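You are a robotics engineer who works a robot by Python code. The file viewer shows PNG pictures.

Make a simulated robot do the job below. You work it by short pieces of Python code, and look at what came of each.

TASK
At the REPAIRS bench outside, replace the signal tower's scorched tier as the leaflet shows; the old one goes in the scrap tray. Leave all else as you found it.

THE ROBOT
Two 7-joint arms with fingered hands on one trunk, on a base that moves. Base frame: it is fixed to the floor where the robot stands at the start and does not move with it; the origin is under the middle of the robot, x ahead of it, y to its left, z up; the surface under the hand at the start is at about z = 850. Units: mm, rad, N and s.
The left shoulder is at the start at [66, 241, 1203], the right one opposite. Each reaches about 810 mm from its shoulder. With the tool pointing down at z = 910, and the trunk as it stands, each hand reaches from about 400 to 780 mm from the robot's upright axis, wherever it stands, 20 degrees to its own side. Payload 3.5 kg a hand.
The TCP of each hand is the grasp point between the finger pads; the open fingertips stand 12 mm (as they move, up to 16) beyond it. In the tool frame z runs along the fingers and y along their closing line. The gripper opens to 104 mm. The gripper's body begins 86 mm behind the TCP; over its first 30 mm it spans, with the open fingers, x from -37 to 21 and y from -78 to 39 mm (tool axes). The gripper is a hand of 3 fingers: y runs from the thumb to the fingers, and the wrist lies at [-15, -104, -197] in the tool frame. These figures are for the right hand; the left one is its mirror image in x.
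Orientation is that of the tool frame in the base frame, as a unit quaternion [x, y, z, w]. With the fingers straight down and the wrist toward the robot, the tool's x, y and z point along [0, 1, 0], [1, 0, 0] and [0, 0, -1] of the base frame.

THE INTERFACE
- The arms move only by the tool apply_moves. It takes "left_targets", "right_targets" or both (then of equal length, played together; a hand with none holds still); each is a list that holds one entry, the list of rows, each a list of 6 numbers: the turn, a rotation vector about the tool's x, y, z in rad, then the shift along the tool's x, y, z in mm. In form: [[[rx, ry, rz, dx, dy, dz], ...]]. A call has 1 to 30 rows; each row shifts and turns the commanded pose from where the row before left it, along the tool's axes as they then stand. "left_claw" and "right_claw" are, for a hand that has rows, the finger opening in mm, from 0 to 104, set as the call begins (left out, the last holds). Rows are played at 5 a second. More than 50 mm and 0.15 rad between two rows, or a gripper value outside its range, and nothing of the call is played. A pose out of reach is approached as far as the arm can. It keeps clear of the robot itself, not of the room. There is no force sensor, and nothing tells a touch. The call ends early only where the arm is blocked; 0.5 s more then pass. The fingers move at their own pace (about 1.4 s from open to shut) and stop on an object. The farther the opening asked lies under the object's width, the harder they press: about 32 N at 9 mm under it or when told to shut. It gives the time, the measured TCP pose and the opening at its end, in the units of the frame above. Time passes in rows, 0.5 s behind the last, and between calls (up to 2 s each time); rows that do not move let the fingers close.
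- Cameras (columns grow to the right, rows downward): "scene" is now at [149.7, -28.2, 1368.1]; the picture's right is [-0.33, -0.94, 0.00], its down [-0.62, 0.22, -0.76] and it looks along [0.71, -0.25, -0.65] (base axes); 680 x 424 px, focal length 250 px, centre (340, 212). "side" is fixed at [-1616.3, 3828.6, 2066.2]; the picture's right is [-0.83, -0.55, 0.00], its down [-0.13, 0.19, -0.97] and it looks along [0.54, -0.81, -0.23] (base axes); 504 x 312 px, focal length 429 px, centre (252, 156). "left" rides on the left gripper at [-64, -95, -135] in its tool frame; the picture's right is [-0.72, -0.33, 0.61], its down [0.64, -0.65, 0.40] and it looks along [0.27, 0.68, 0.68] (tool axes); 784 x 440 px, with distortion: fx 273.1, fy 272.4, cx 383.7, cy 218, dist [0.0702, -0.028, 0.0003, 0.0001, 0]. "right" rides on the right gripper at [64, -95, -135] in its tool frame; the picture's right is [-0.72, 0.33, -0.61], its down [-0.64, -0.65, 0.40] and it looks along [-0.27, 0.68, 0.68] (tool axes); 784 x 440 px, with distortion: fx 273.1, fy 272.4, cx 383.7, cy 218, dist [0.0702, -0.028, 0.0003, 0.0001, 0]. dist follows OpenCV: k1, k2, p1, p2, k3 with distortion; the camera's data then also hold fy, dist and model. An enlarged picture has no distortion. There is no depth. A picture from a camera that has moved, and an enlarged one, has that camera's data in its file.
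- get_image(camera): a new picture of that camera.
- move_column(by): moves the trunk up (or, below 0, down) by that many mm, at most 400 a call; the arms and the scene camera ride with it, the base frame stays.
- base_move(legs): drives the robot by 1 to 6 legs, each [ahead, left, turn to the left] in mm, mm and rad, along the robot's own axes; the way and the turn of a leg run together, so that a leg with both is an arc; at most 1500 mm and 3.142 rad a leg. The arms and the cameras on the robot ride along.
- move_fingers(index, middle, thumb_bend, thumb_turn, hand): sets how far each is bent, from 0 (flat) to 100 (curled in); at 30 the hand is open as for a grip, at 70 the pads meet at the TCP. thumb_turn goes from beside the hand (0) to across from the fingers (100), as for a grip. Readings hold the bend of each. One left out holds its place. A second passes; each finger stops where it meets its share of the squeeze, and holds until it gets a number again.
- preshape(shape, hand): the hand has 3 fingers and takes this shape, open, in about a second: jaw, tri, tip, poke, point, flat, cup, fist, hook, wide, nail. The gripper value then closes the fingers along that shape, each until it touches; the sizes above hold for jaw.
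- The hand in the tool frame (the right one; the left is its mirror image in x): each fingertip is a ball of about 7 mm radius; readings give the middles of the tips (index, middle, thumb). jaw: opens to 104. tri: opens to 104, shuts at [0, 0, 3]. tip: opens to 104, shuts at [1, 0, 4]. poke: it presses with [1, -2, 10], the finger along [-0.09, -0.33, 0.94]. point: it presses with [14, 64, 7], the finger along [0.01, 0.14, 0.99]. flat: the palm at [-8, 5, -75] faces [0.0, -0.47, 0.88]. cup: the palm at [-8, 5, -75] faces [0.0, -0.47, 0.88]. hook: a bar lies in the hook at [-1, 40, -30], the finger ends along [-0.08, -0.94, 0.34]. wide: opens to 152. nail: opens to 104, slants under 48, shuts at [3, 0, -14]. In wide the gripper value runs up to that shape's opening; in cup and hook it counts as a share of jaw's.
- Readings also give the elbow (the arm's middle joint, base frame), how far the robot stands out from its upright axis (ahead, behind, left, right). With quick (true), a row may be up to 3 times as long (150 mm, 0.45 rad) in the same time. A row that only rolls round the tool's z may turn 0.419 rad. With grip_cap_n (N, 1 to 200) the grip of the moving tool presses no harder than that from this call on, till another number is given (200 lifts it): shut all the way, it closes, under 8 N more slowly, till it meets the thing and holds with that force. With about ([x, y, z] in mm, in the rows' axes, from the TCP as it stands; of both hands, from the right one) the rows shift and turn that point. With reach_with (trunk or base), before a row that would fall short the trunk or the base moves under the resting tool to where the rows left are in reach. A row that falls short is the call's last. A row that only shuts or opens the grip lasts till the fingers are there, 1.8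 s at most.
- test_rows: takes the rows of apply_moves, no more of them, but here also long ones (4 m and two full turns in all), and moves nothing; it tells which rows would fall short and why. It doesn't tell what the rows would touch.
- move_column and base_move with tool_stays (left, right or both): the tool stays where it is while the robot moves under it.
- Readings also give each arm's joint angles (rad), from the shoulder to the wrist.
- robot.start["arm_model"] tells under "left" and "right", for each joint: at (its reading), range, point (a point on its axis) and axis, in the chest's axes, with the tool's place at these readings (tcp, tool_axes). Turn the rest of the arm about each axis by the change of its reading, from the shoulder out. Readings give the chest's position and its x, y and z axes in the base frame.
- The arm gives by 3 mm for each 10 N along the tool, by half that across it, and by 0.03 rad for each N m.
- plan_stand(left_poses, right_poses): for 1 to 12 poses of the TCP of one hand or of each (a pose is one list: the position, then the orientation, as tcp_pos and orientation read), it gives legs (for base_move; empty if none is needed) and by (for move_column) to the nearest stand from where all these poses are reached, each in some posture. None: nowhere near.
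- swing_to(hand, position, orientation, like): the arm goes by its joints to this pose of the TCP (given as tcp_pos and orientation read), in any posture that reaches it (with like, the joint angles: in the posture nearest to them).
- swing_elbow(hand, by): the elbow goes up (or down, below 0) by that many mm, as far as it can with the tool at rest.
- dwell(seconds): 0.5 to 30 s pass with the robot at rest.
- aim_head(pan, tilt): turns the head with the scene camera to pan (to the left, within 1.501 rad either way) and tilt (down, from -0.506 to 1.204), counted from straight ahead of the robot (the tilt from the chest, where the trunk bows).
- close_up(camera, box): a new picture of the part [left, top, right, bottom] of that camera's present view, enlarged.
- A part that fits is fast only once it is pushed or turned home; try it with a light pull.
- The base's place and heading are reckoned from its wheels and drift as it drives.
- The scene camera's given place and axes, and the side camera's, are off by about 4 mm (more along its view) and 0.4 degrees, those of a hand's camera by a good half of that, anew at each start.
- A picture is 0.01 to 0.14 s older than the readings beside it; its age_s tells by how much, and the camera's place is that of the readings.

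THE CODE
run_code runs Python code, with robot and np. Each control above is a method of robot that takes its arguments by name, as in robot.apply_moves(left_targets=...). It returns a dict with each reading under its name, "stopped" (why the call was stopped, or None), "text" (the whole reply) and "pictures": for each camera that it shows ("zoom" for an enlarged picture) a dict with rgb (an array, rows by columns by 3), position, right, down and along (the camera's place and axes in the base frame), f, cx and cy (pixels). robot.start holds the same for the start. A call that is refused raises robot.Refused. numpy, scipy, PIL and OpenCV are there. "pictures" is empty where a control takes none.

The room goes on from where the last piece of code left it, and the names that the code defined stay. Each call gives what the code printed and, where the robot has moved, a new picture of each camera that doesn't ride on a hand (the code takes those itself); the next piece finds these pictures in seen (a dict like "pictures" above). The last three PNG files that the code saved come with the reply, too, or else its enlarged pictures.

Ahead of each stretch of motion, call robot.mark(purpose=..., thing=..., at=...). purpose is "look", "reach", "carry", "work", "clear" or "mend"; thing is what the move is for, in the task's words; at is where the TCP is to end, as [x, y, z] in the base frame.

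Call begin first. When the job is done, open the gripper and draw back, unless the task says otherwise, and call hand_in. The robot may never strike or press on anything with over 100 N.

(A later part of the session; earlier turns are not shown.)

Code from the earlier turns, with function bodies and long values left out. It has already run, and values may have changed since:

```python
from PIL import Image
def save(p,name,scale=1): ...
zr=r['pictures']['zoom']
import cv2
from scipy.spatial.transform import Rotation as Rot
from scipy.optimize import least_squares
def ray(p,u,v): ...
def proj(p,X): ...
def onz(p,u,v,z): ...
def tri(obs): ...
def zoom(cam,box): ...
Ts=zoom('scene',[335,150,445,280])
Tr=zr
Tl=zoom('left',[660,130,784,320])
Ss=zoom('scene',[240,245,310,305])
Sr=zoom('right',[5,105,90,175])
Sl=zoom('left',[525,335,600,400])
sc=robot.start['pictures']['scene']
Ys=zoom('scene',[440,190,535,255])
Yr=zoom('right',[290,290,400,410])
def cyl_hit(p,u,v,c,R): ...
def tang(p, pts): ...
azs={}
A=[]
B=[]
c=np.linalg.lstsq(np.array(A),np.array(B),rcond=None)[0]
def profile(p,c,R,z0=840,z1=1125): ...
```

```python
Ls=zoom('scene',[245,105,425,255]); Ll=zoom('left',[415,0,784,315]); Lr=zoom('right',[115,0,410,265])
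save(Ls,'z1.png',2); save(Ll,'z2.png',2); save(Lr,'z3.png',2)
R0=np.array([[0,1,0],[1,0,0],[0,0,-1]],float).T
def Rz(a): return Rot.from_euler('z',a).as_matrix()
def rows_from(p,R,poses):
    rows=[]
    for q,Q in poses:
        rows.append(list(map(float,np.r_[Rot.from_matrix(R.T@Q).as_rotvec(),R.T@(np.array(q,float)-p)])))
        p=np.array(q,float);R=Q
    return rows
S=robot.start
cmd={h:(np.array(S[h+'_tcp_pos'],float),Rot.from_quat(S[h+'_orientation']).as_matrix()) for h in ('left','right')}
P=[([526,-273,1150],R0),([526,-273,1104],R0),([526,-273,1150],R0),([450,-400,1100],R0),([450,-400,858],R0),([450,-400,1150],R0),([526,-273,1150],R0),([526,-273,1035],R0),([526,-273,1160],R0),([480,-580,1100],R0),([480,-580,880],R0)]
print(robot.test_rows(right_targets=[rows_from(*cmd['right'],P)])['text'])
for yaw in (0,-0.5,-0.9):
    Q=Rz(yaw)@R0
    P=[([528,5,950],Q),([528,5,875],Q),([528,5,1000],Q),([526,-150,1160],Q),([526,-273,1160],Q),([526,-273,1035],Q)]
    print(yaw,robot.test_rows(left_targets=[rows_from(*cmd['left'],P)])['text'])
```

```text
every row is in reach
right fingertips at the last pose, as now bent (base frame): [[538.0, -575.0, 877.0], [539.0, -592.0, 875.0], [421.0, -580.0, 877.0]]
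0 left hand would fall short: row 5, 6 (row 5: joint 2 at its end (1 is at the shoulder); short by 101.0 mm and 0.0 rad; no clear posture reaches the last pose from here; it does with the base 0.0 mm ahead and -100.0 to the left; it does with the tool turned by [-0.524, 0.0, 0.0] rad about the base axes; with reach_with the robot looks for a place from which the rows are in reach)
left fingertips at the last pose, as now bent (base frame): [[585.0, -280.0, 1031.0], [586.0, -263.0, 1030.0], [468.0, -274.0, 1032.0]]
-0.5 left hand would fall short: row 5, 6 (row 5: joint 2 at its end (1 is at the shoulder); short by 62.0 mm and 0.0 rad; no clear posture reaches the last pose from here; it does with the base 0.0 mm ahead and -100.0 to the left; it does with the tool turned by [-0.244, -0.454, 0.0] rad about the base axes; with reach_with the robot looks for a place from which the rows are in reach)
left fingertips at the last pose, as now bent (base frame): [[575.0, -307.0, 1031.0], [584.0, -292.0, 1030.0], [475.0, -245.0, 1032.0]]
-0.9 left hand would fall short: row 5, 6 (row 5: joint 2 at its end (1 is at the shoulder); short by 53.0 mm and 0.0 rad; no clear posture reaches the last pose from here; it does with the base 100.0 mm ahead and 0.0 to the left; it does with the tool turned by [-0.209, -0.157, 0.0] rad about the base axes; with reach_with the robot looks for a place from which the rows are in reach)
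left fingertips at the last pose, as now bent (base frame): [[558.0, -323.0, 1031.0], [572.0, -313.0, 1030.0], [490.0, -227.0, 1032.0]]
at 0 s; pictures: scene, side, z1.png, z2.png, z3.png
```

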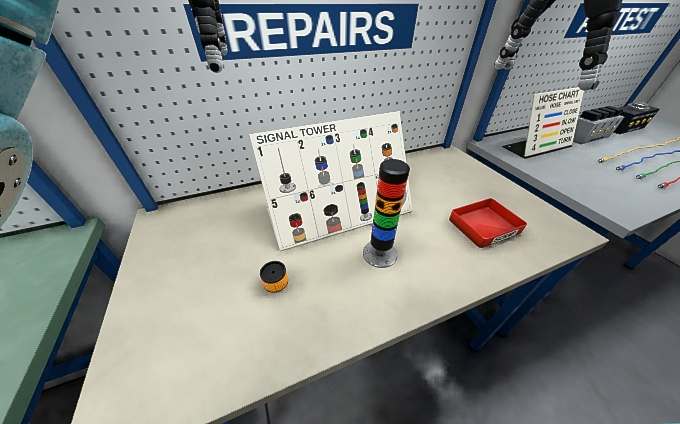

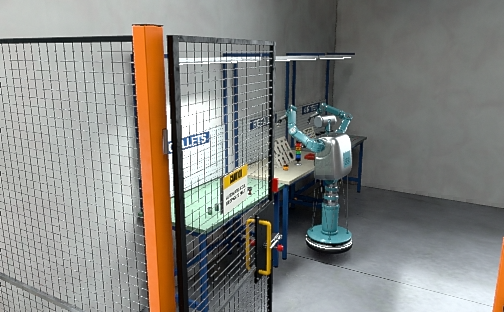

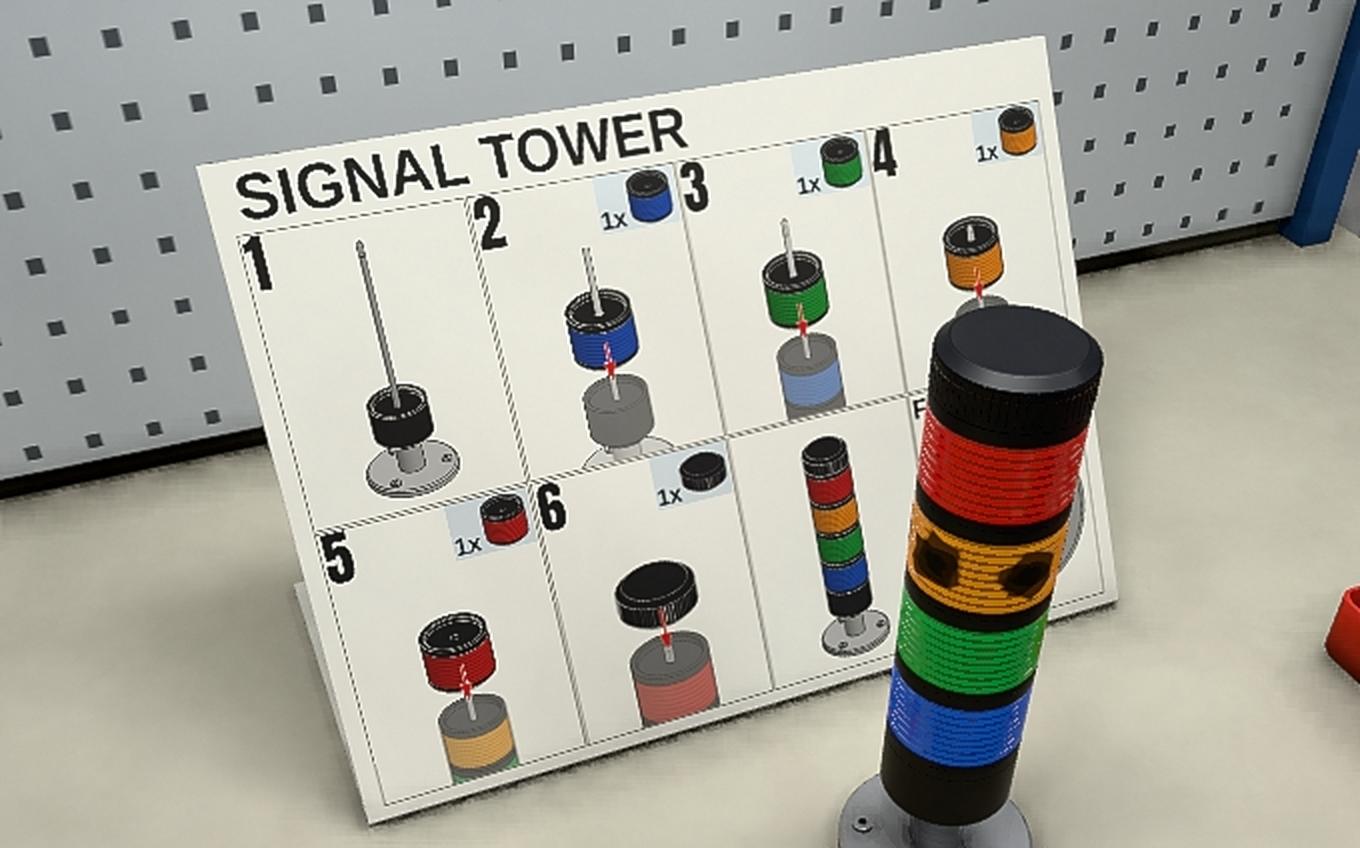

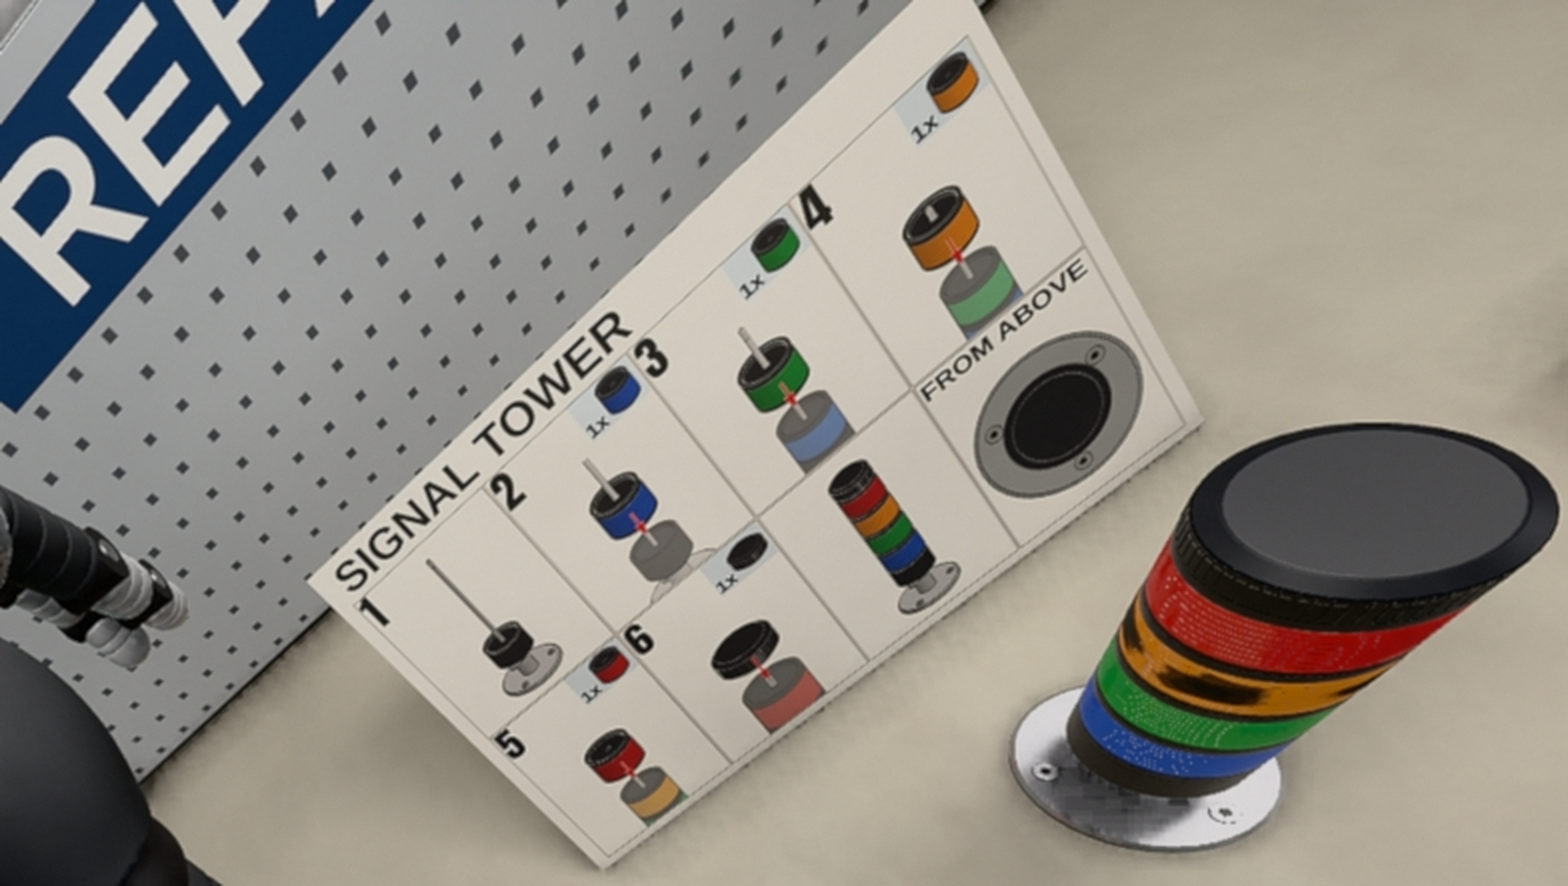

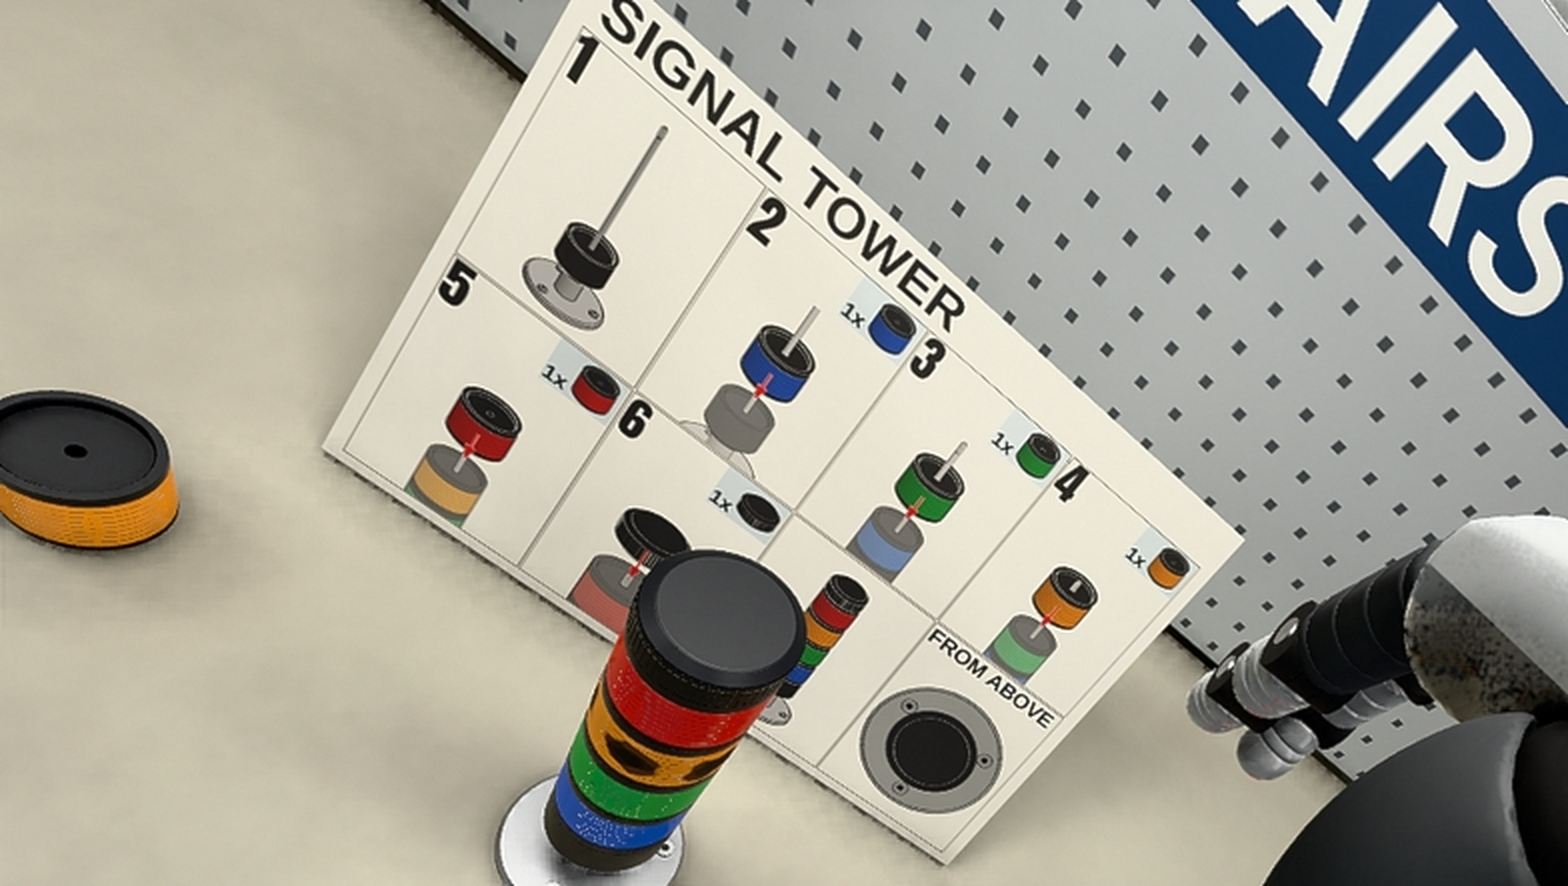

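```python
def corr(p,d):
    q=dict(p); M=np.array([p['right'],p['down'],p['along']],float).T
    U,_,Vt=np.linalg.svd(M); M=U@Vt
    q['position']=np.array(p['position'],float)+M@d[:3]
    M2=M@Rot.from_rotvec(d[3:]).as_matrix()
    q['right'],q['down'],q['along']=M2.T
    return q
pts={
 'TL':[('s',Ls,196/2,165/2),('l',Ll,307/2,577/2)],
 'TR':[('s',Ls,1045/2,36/2),('r',Lr,1245/2,539/2)],
 'BL':[('s',Ls,369/2,824/2),('l',Ll,604/2,869/2),('r',Lr,322/2,448/2)],
 'BR':[('s',Ls,1117/2,600/2),('l',Ll,1204/2,423/2),('r',Lr,946/2,864/2)],
 'iTL':[('s',Ls,237/2,236/2),('l',Ll,354/2,601/2),('r',Lr,583/2,27/2)],
 'iTR':[('s',Ls,1037/2,100/2),('l',Ll,968/2,37/2),('r',Lr,1208/2,560/2)],
 'c':[('s',Ls,727/2,436/2),('l',Ll,758/2,516/2),('r',Lr,793/2,513/2)],
 'c3':[('s',Ls,907/2,396/2),('l',Ll,912/2,389/2),('r',Lr,938/2,620/2)],
 'c1':[('s',Ls,529/2,482/2),('l',Ll,619/2,633/2),('r',Lr,635/2,391/2)],
 'hole':[('s',Ss,327.5,192.5),('r',Sr,608.5/1.5,291.5/1.5),('l',Sl,547/1.5,338/1.5)],
 'sn':[('s',Ts,329.5,364),('r',Tr,566/2,738/2),('l',Tl,1014/2,739/2)],
 'sl':[('s',Ts,265.5,328),('l',Tl,698/2,667/2)],
 'cap':[('s',Ts,356,50),('r',Tr,893/2,220/2),('l',Tl,1276/2,194/2)],
}
def bundle(pts,verbose=True):
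    names=list(pts); X0=np.array([tri([(o[1],o[2],o[3]) for o in pts[n]])[0] for n in names])
    sig={'s':np.array([2.5,2.5,4,.005,.005,.005]),'l':np.array([1.5,1.5,2.3,.003,.003,.003]),'r':np.array([1.5,1.5,2.3,.003,.003,.003])}
    def f(x):
        D=dict(zip('slr',x[:18].reshape(3,6))); X=x[18:].reshape(-1,3); r=[]
        for k in 'slr': r+=list(D[k]/sig[k])
        for n,Y in zip(names,X):
            for c,p,u,v in pts[n]:
                e=(proj(corr(p,D[c]),Y)[0]-[u+0,v+0])/p['f']/0.0008; r+=list(e)
        i=names.index
        r.append((X[i('BL')][2]-X[i('BR')][2])/0.5); r.append((X[i('TL')][2]-X[i('TR')][2])/0.5); r.append((X[i('sn')][2]-X[i('sl')][2])/0.3)
        return np.array(r)
    s=least_squares(f,np.r_[np.zeros(18),X0.ravel()],x_scale=np.r_[np.tile([1,1,1,.002,.002,.002],3),np.ones(X0.size)])
    D=dict(zip('slr',s.x[:18].reshape(3,6))); X=dict(zip(names,s.x[18:].reshape(-1,3)))
    if verbose:
        print('cost',s.cost,len(s.fun))
        for k in D: print(k,np.round(D[k],4))
        for n in X: print(n,np.round(X[n],1))
    return D,X
np.set_printoptions(suppress=True,precision=3,linewidth=160)
D,X=bundle(pts)
for k,p in zip('srl',(Ts,Tr,Tl)): print(profile(corr(p,D[k]),X['cap'][:2],29.5))
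for yaw in (0,0.5):
    Q=Rz(yaw)@R0
    P=[([480,-580,900],R0),([450,-450,1000],R0),([400,-273,1000],R0),([450,-100,1000],Q),([528,5,950],Q),([528,5,865],Q),([528,5,950],Q),([526,-150,1160],R0),([526,-273,1160],R0),([526,-273,1035],R0)]
    print(yaw,robot.test_rows(right_targets=[rows_from(*cmd['right'],P)])['text'])
```

```text
cost 83.17796318297974 93
s [-0.941  0.168  6.088  0.002 -0.003 -0.005]
l [-0.24   1.063 -1.344  0.002  0.003 -0.003]
r [ 1.001  0.113  0.234  0.001 -0.007  0.008]
TL [ 771.   -10.3 1113.4]
TR [ 793.2 -431.3 1113.4]
BL [616.9 -20.9 854.1]
BR [ 644.3 -439.4  854.3]
iTL [ 755.2  -20.7 1085.6]
iTR [ 781.1 -423.7 1087.3]
c [ 700.2 -226.8  972.5]
c3 [ 708.2 -327.8  971.1]
c1 [ 693.1 -126.3  972.9]
hole [525.3   3.7 890. ]
sn [ 490.6 -270.7  856.9]
sl [ 540.3 -238.5  856.9]
cap [ 523.6 -270.  1115.6]
[ 932.   965.   974.5 1007.  1016.  1049.  1058.  1091. ]
[ 935.5  967.5  977.  1009.  1018.  1029.5 1039.  1051.  1059.5 1092. ]
[ 930.   963.   972.5 1004.5 1013.  1022.5 1036.5 1047.5 1055.5 1089. ]
0 right hand would fall short: row 3 (row 3: joint 4 at its end (1 is at the shoulder); short by 5.0 mm and 0.0 rad; another posture of the arm reaches the last pose; with reach_with the robot looks for a place from which the rows are in reach)
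right fingertips at the last pose, as now bent (base frame): [[585.0, -268.0, 1032.0], [586.0, -285.0, 1031.0], [468.0, -274.0, 1033.0]]
0.5 right hand would fall short: row 3 (row 3: joint 4 at its end (1 is at the shoulder); short by 5.0 mm and 0.0 rad; another posture of the arm reaches the last pose; with reach_with the robot looks for a place from which the rows are in reach)
right fingertips at the last pose, as now bent (base frame): [[585.0, -268.0, 1032.0], [586.0, -285.0, 1031.0], [468.0, -274.0, 1033.0]]
at 0 s; pictures: scene, side
```

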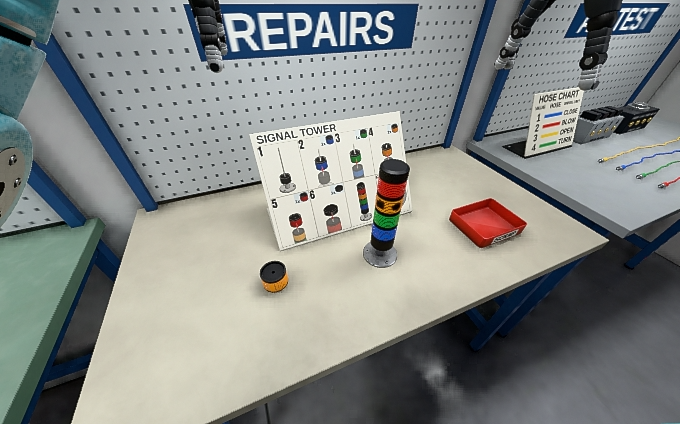

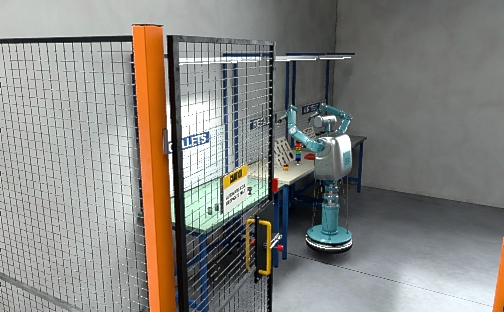

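```python
from scipy.spatial.transform import Slerp
last={}
def dense_path(p0,R0_,wps,rad=40):
    P=[np.array(p0,float)]+[np.array(w[0],float) for w in wps]; Rs=[R0_]+[w[1] for w in wps]
    n=len(P); pts=[P[0]]; par=[0.0]
    for i in range(1,n):
        if i<n-1:
            a=P[i]-P[i-1]; b=P[i+1]-P[i]; la=np.linalg.norm(a); lb=np.linalg.norm(b)
            r=wps[i-1][2] if len(wps[i-1])>2 else rad
            ra=min(r,la*(0.5 if i>1 else 0.9)); rb=min(r,lb*(0.5 if i<n-2 else 0.9))
            A=P[i]-a/max(la,1e-9)*ra; B=P[i]+b/max(lb,1e-9)*rb; sa=i-ra/max(la,1e-9); sb=i+rb/max(lb,1e-9)
            s0=par[-1]; q0=pts[-1]
            for t in np.linspace(0,1,30)[1:]: pts.append(q0+(A-q0)*t); par.append(s0+(sa-s0)*t)
            for t in np.linspace(0,1,30)[1:]: pts.append((1-t)**2*A+2*t*(1-t)*P[i]+t*t*B); par.append(sa+(sb-sa)*t)
        else:
            s0=par[-1]; q0=pts[-1]
            for t in np.linspace(0,1,60)[1:]: pts.append(q0+(P[i]-q0)*t); par.append(s0+(i-s0)*t)
    sl=Slerp(np.arange(n),Rot.from_matrix(np.array(Rs)))
    return np.array(pts),np.clip(np.array(par),0,n-1),sl
def plan(wps,step=40,rad=40,start=None,acc=12,v0=8,v1=6,vf=None):
    p0,Q0=start or cmd['right']
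    pts,par,sl=dense_path(p0,Q0,wps,rad)
    Rr=sl(par); dr=(Rr[:-1].inv()*Rr[1:]).magnitude()
    ds=np.maximum(np.linalg.norm(np.diff(pts,axis=0),axis=1),dr*step/0.11)+1e-9
    s=np.r_[0,np.cumsum(ds)]; L=s[-1]
    sm=(s[1:]+s[:-1])/2
    v=np.minimum(step,np.minimum(np.sqrt(v0**2+2*acc*sm),np.sqrt(v1**2+2*acc*0.7*(L-sm))))
    if vf is not None:
        v=np.minimum(v,[vf(q) for q in (pts[1:]+pts[:-1])/2])
        for i in range(1,len(v)): v[i]=min(v[i],np.sqrt(v[i-1]**2+2*acc*ds[i]))
        for i in range(len(v)-2,-1,-1): v[i]=min(v[i],np.sqrt(v[i+1]**2+2*acc*ds[i]))
    t=np.r_[0,np.cumsum(ds/v)]; N=max(1,int(np.ceil(t[-1])))
    tt=np.linspace(0,t[-1],N+1)[1:]
    return [(np.array([np.interp(x,t,pts[:,k]) for k in range(3)]),sl(min(np.interp(x,t,par),par[-1])).as_matrix()) for x in tt]
def report(r):
    global last
    last=r
    p=np.array(r['right_tcp_pos']); Q=Rot.from_quat(r['right_orientation']).as_matrix()
    print('t',r['time_s'],'stop',r['stopped'],'tcp',p,'err',p-cmd['right'][0],'roterr(base)',Rot.from_matrix(Q@cmd['right'][1].T).as_rotvec().round(4),'w',r['right_width'])
    print('  tips',r['right_fingertips'],'bend',r['right_bend'],'q',r['right_joint angles'],'elbow',r['right_elbow'],'base',r['robot x, y, heading'],'chest',r['chest position'])
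def play(poses,claw=None,cap=None,hold=0):
    rows=rows_from(*cmd['right'],poses)+[[0.0]*6]*hold
    assert len(rows)<=30,len(rows)
    kw={}
    if claw is not None: kw['right_claw']=claw
    if cap is not None: kw['grip_cap_n']=cap
    r=robot.apply_moves(right_targets=[rows],**kw)
    if poses: cmd['right']=(poses[-1][0].copy(),poses[-1][1].copy())
    report(r)
    if r['stopped']: print(r['text'])
    return r
def test(poses):
    t=robot.test_rows(right_targets=[rows_from(*cmd['right'],poses)])['text']; print(len(poses),'rows:',t.split('\n')[0]); return t.startswith('every row')
ps=plan([([515,-280,1235],R0,60),([524,-270,1150],R0)])
if test(ps):
    robot.mark(purpose='reach',thing='tower cap',at=[524,-270,1150])
    r=play(ps); print(r['text'])
    H1=robot.get_image(camera='right')['pictures']['right']; save(H1,'r.png',1.5)
    H1z=zoom('right',[290,200,470,380]); save(H1z,'z1.png',2)
    S1z=zoom('scene',[345,100,455,210]); save(S1z,'z2.png',2)
```

```text
9 rows: every row is in reach
t 2.2 stop None tcp [ 523.3 -272.5 1149. ] err [-0.7 -2.5 -1. ] roterr(base) [-0.001  0.001  0.003] w 104.1
  tips [[5.4, 57.1, 2.6], [-10.4, 59.5, 3.7], [-0.1, -59.9, 2.0]] bend [30.0, 30.0, 30.0, 97.0] q [-0.337, 2.374, 0.579, 1.904, 1.721, -0.859, 0.913] elbow [187.0, -439.8, 1396.1] base [-3.7, 2.0, -0.002] chest [44.9, 0.0, 1205.2]
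time_s: 2.2
left_tcp_pos: [561.4, 0.3, 1308.5]
left_orientation: [0.707, 0.707, 0.0, 0.0]
left_width: 103.9
left_shape: jaw
left_bend: [30.0, 30.0, 30.0, 97.0]
left_fingertips: [[-6.2, 57.6, 2.6], [10.6, 59.1, 4.0], [-0.6, -59.2, 2.6]]
left_joint angles: [1.95, -0.194, -0.602, 0.937, 0.534, -2.009, 0.668]
left_elbow: [344.6, 165.6, 1298.5]
right_tcp_pos: [523.3, -272.5, 1149.0]
right_orientation: [0.706, 0.708, -0.001, 0.0]
right_width: 104.1
right_shape: jaw
right_bend: [30.0, 30.0, 30.0, 97.0]
right_fingertips: [[5.4, 57.1, 2.6], [-10.4, 59.5, 3.7], [-0.1, -59.9, 2.0]]
right_joint angles: [-0.337, 2.374, 0.579, 1.904, 1.721, -0.859, 0.913]
right_elbow: [187.0, -439.8, 1396.1]
right joints allow a turn about the tool's z of: [1.222, -2.094]
trunk travel left (down, up): [-300.0, 454.0]
robot x, y, heading: [-3.7, 2.0, -0.002]
stands out: [638.0, 240.0, 302.0, 516.0]
chest position: [44.9, 0.0, 1205.2]
chest axes: [[0.9919, 0.0, -0.1273], [0.0, 1.0, 0.0], [0.1273, 0.0, 0.9919]]
head pan, tilt: [-0.337, 0.714]
at 2 s; pictures: scene, side, r.png, z1.png, z2.png
```

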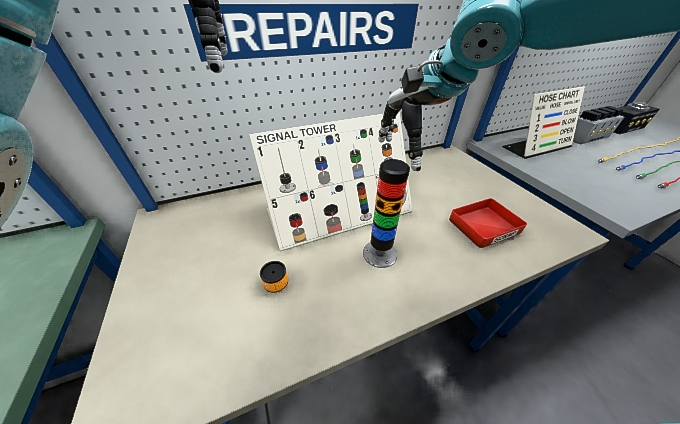

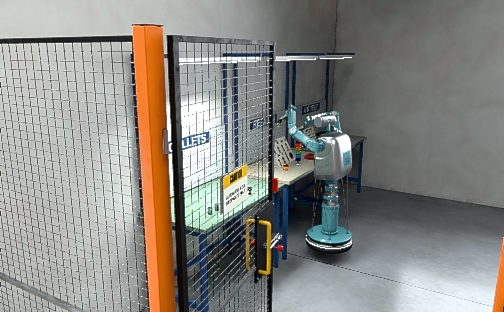

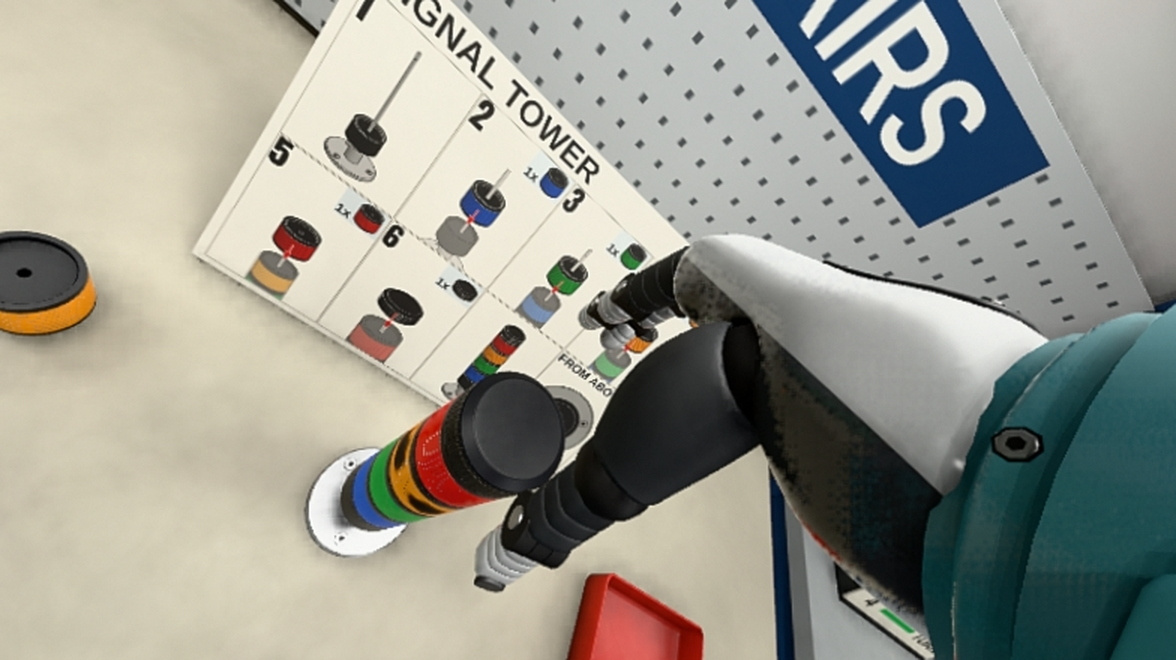

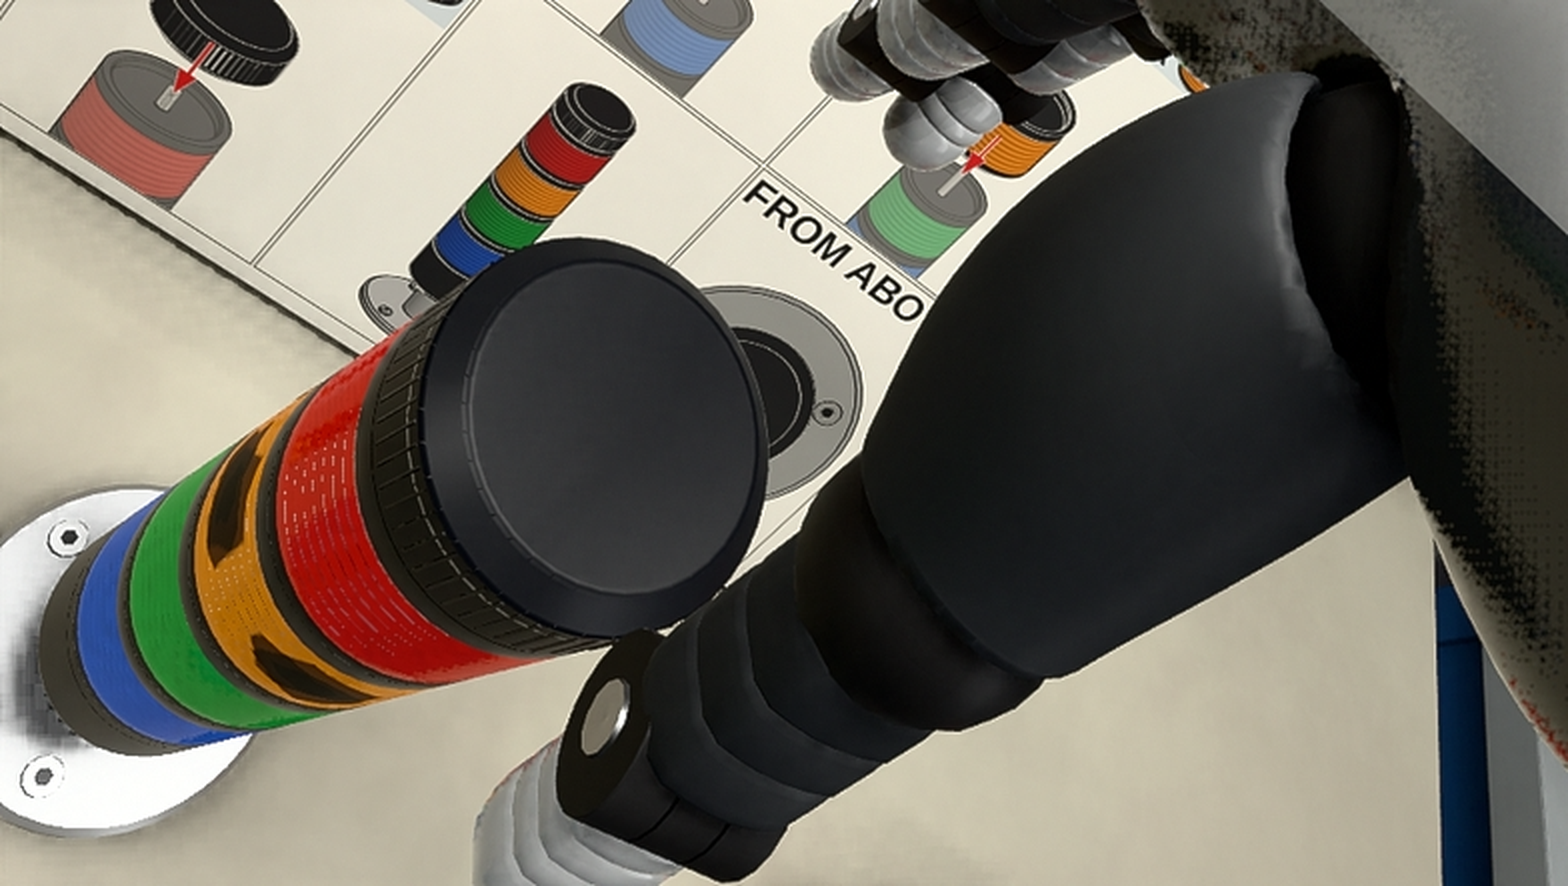

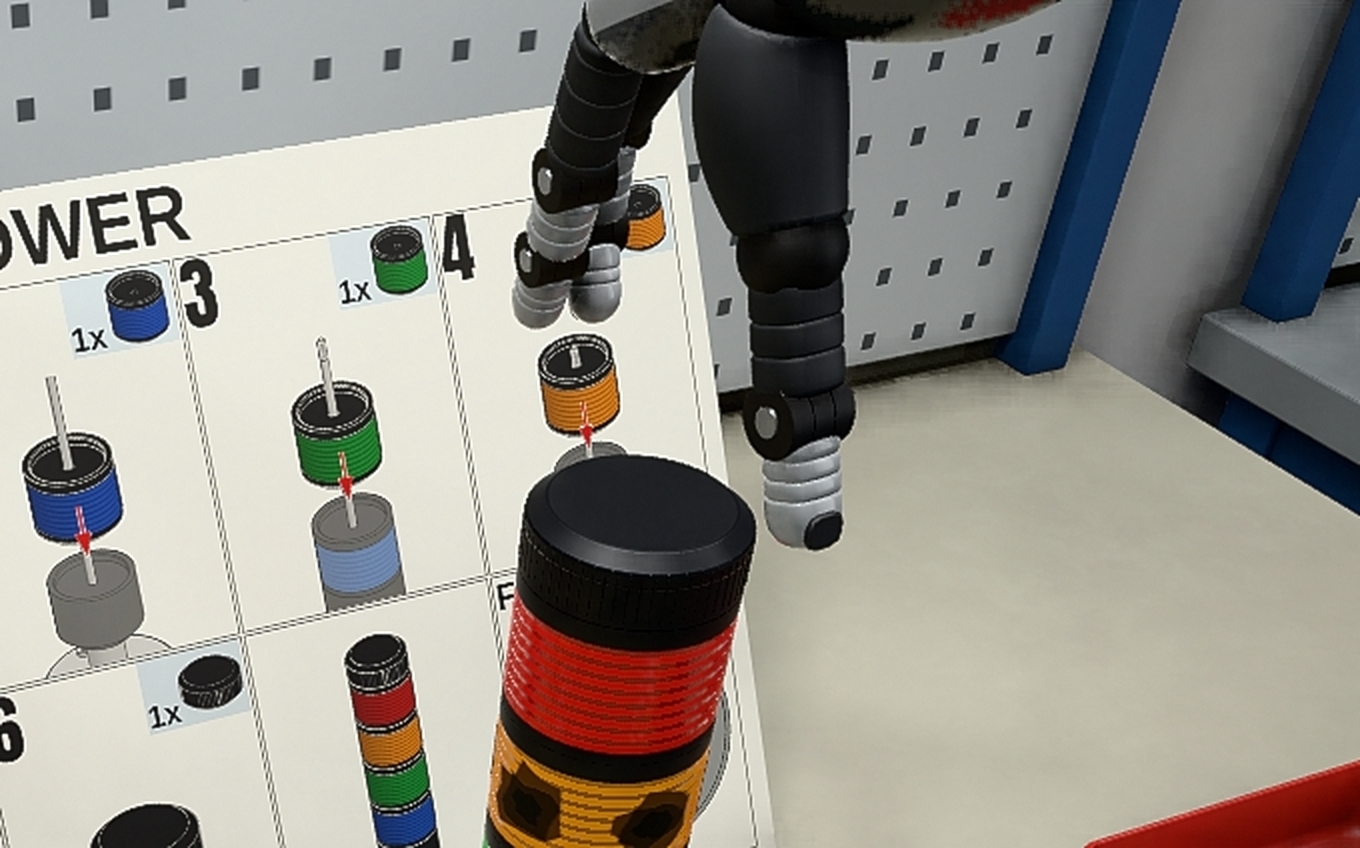

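```python
def pose_of(r): return np.array(r['right_tcp_pos'],float),Rot.from_quat(r['right_orientation']).as_matrix()
def tips_of(r):
    p,Q=pose_of(r); return p+np.array(r['right_fingertips'])@Q.T
def circ(c,R,n=90,Q=np.eye(3)):
    a=np.linspace(0,2*np.pi,n,endpoint=False); return np.array(c,float)+np.c_[R*np.cos(a),R*np.sin(a),0*a]@Q.T
def overlay(p,curves,name,scale=2,col=(0,255,255)):
    im=cv2.resize(p['rgb'],None,fx=scale,fy=scale,interpolation=cv2.INTER_CUBIC)
    for C in curves:
        for u,v in proj(p,C):
            if abs(u)<5000 and abs(v)<5000: cv2.circle(im,(int(round((u+.5)*scale-.5)),int(round((v+.5)*scale-.5))),1,col,-1)
    Image.fromarray(im).save(name)
def ball(p,c,R=7):
    d=c-p['position']; d/=np.linalg.norm(d); a=np.cross(d,[0,0,1]); a/=np.linalg.norm(a); b=np.cross(d,a)
    return circ(c,R,30,np.array([a,b,d]).T)
def centre_of(p,uvs,z):
    W=np.array([onz(p,u,v,z) for u,v in uvs])
    s=least_squares(lambda x:np.linalg.norm(W[:,:2]-x[:2],axis=1)-x[2],np.r_[W[:,:2].mean(0),25]); 
    return s.x,np.abs(s.fun).max(),proj(p,[s.x[0],s.x[1],z])[0]
def ring_edge(p,c,R,band=2.0,sign=0,arc=None,n=72,chan=None):
    g=p['rgb'].astype(np.float32); g=g.mean(2) if chan is None else chan(g)
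    g=cv2.GaussianBlur(g,(0,0),0.8); out=[]
    for a in np.linspace(0,2*np.pi,n,endpoint=False):
        if arc is not None and not arc(a): continue
        rs=np.linspace(R-band,R+band,81); uv=proj(p,np.array(c)+np.c_[rs*np.cos(a),rs*np.sin(a),0*rs])
        if uv.min()<1 or uv[:,0].max()>g.shape[1]-2 or uv[:,1].max()>g.shape[0]-2: continue
        v=cv2.remap(g,uv[:,0:1].astype(np.float32),uv[:,1:2].astype(np.float32),cv2.INTER_CUBIC)[:,0]
        d=np.convolve(np.gradient(v),np.ones(7)/7,'same'); d=np.abs(d) if sign==0 else sign*d
        i=np.argmax(d[4:-4])+4; out.append(uv[i])
    return np.array(out)
def fit_ring(p,c,R,band=2.0,**kw):
    c=np.array(c,float)
    for b in (band,band*0.6):
        uvs=ring_edge(p,c,R,b,**kw); W=np.array([onz(p,u,v,c[2]) for u,v in uvs])
        s=least_squares(lambda x:np.linalg.norm(W[:,:2]-x[:2],axis=1)-x[2],np.r_[c[:2],R],loss='cauchy',f_scale=0.15)
        c[:2]=s.x[:2]; R=s.x[2]
    return c,R,np.median(np.abs(s.fun)),proj(p,c)[0]
cs={}
for n,p,uv in [('Ts',Ts,(356,50)),('Tr',Tr,(446.5,110)),('Tl',Tl,(638,97)),('H1z',H1z,(307,213)),('S1z',S1z,(320,251))]:
    c0=onz(p,*uv,1115); o=fit_ring(p,c0,24,2.5,sign=-1 if n not in('Ts','S1z') else 0); print(n,o); cs[n]=o
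tp=tips_of(last)
overlay(S1z,[ball(S1z,t) for t in tp]+[circ(*cs['S1z'][:2])],'z1.png')
H1f=zoom('right',[290,170,470,400])
overlay(H1f,[ball(H1f,t) for t in tp]+[circ(*cs['H1z'][:2])],'z2.png')
L1f=zoom('left',[660,60,784,320]); overlay(L1f,[ball(L1f,t) for t in tp]+[circ(*cs['Tl'][:2])],'z3.png')
```

```text
Ts (array([ 524.762, -274.645, 1115.   ]), np.float64(24.295321287925326), np.float64(0.32387988016106917), array([355.749,  48.317]))
Tr (array([ 524.075, -272.689, 1115.   ]), np.float64(23.526965733866465), np.float64(0.05778314895057335), array([448.781, 110.041]))
Tl (array([ 526.522, -266.957, 1115.   ]), np.float64(23.743742776143645), np.float64(0.06083167554453439), array([626.907,  97.003]))
H1z (array([ 523.935, -271.167, 1115.   ]), np.float64(23.537013410610164), np.float64(0.037240192079822876), array([310.475, 209.765]))
S1z (array([ 524.526, -274.464, 1115.   ]), np.float64(24.421121309692708), np.float64(0.22836916134377994), array([320.054, 250.322]))
at 2 s; pictures: z1.png, z2.png, z3.png
```

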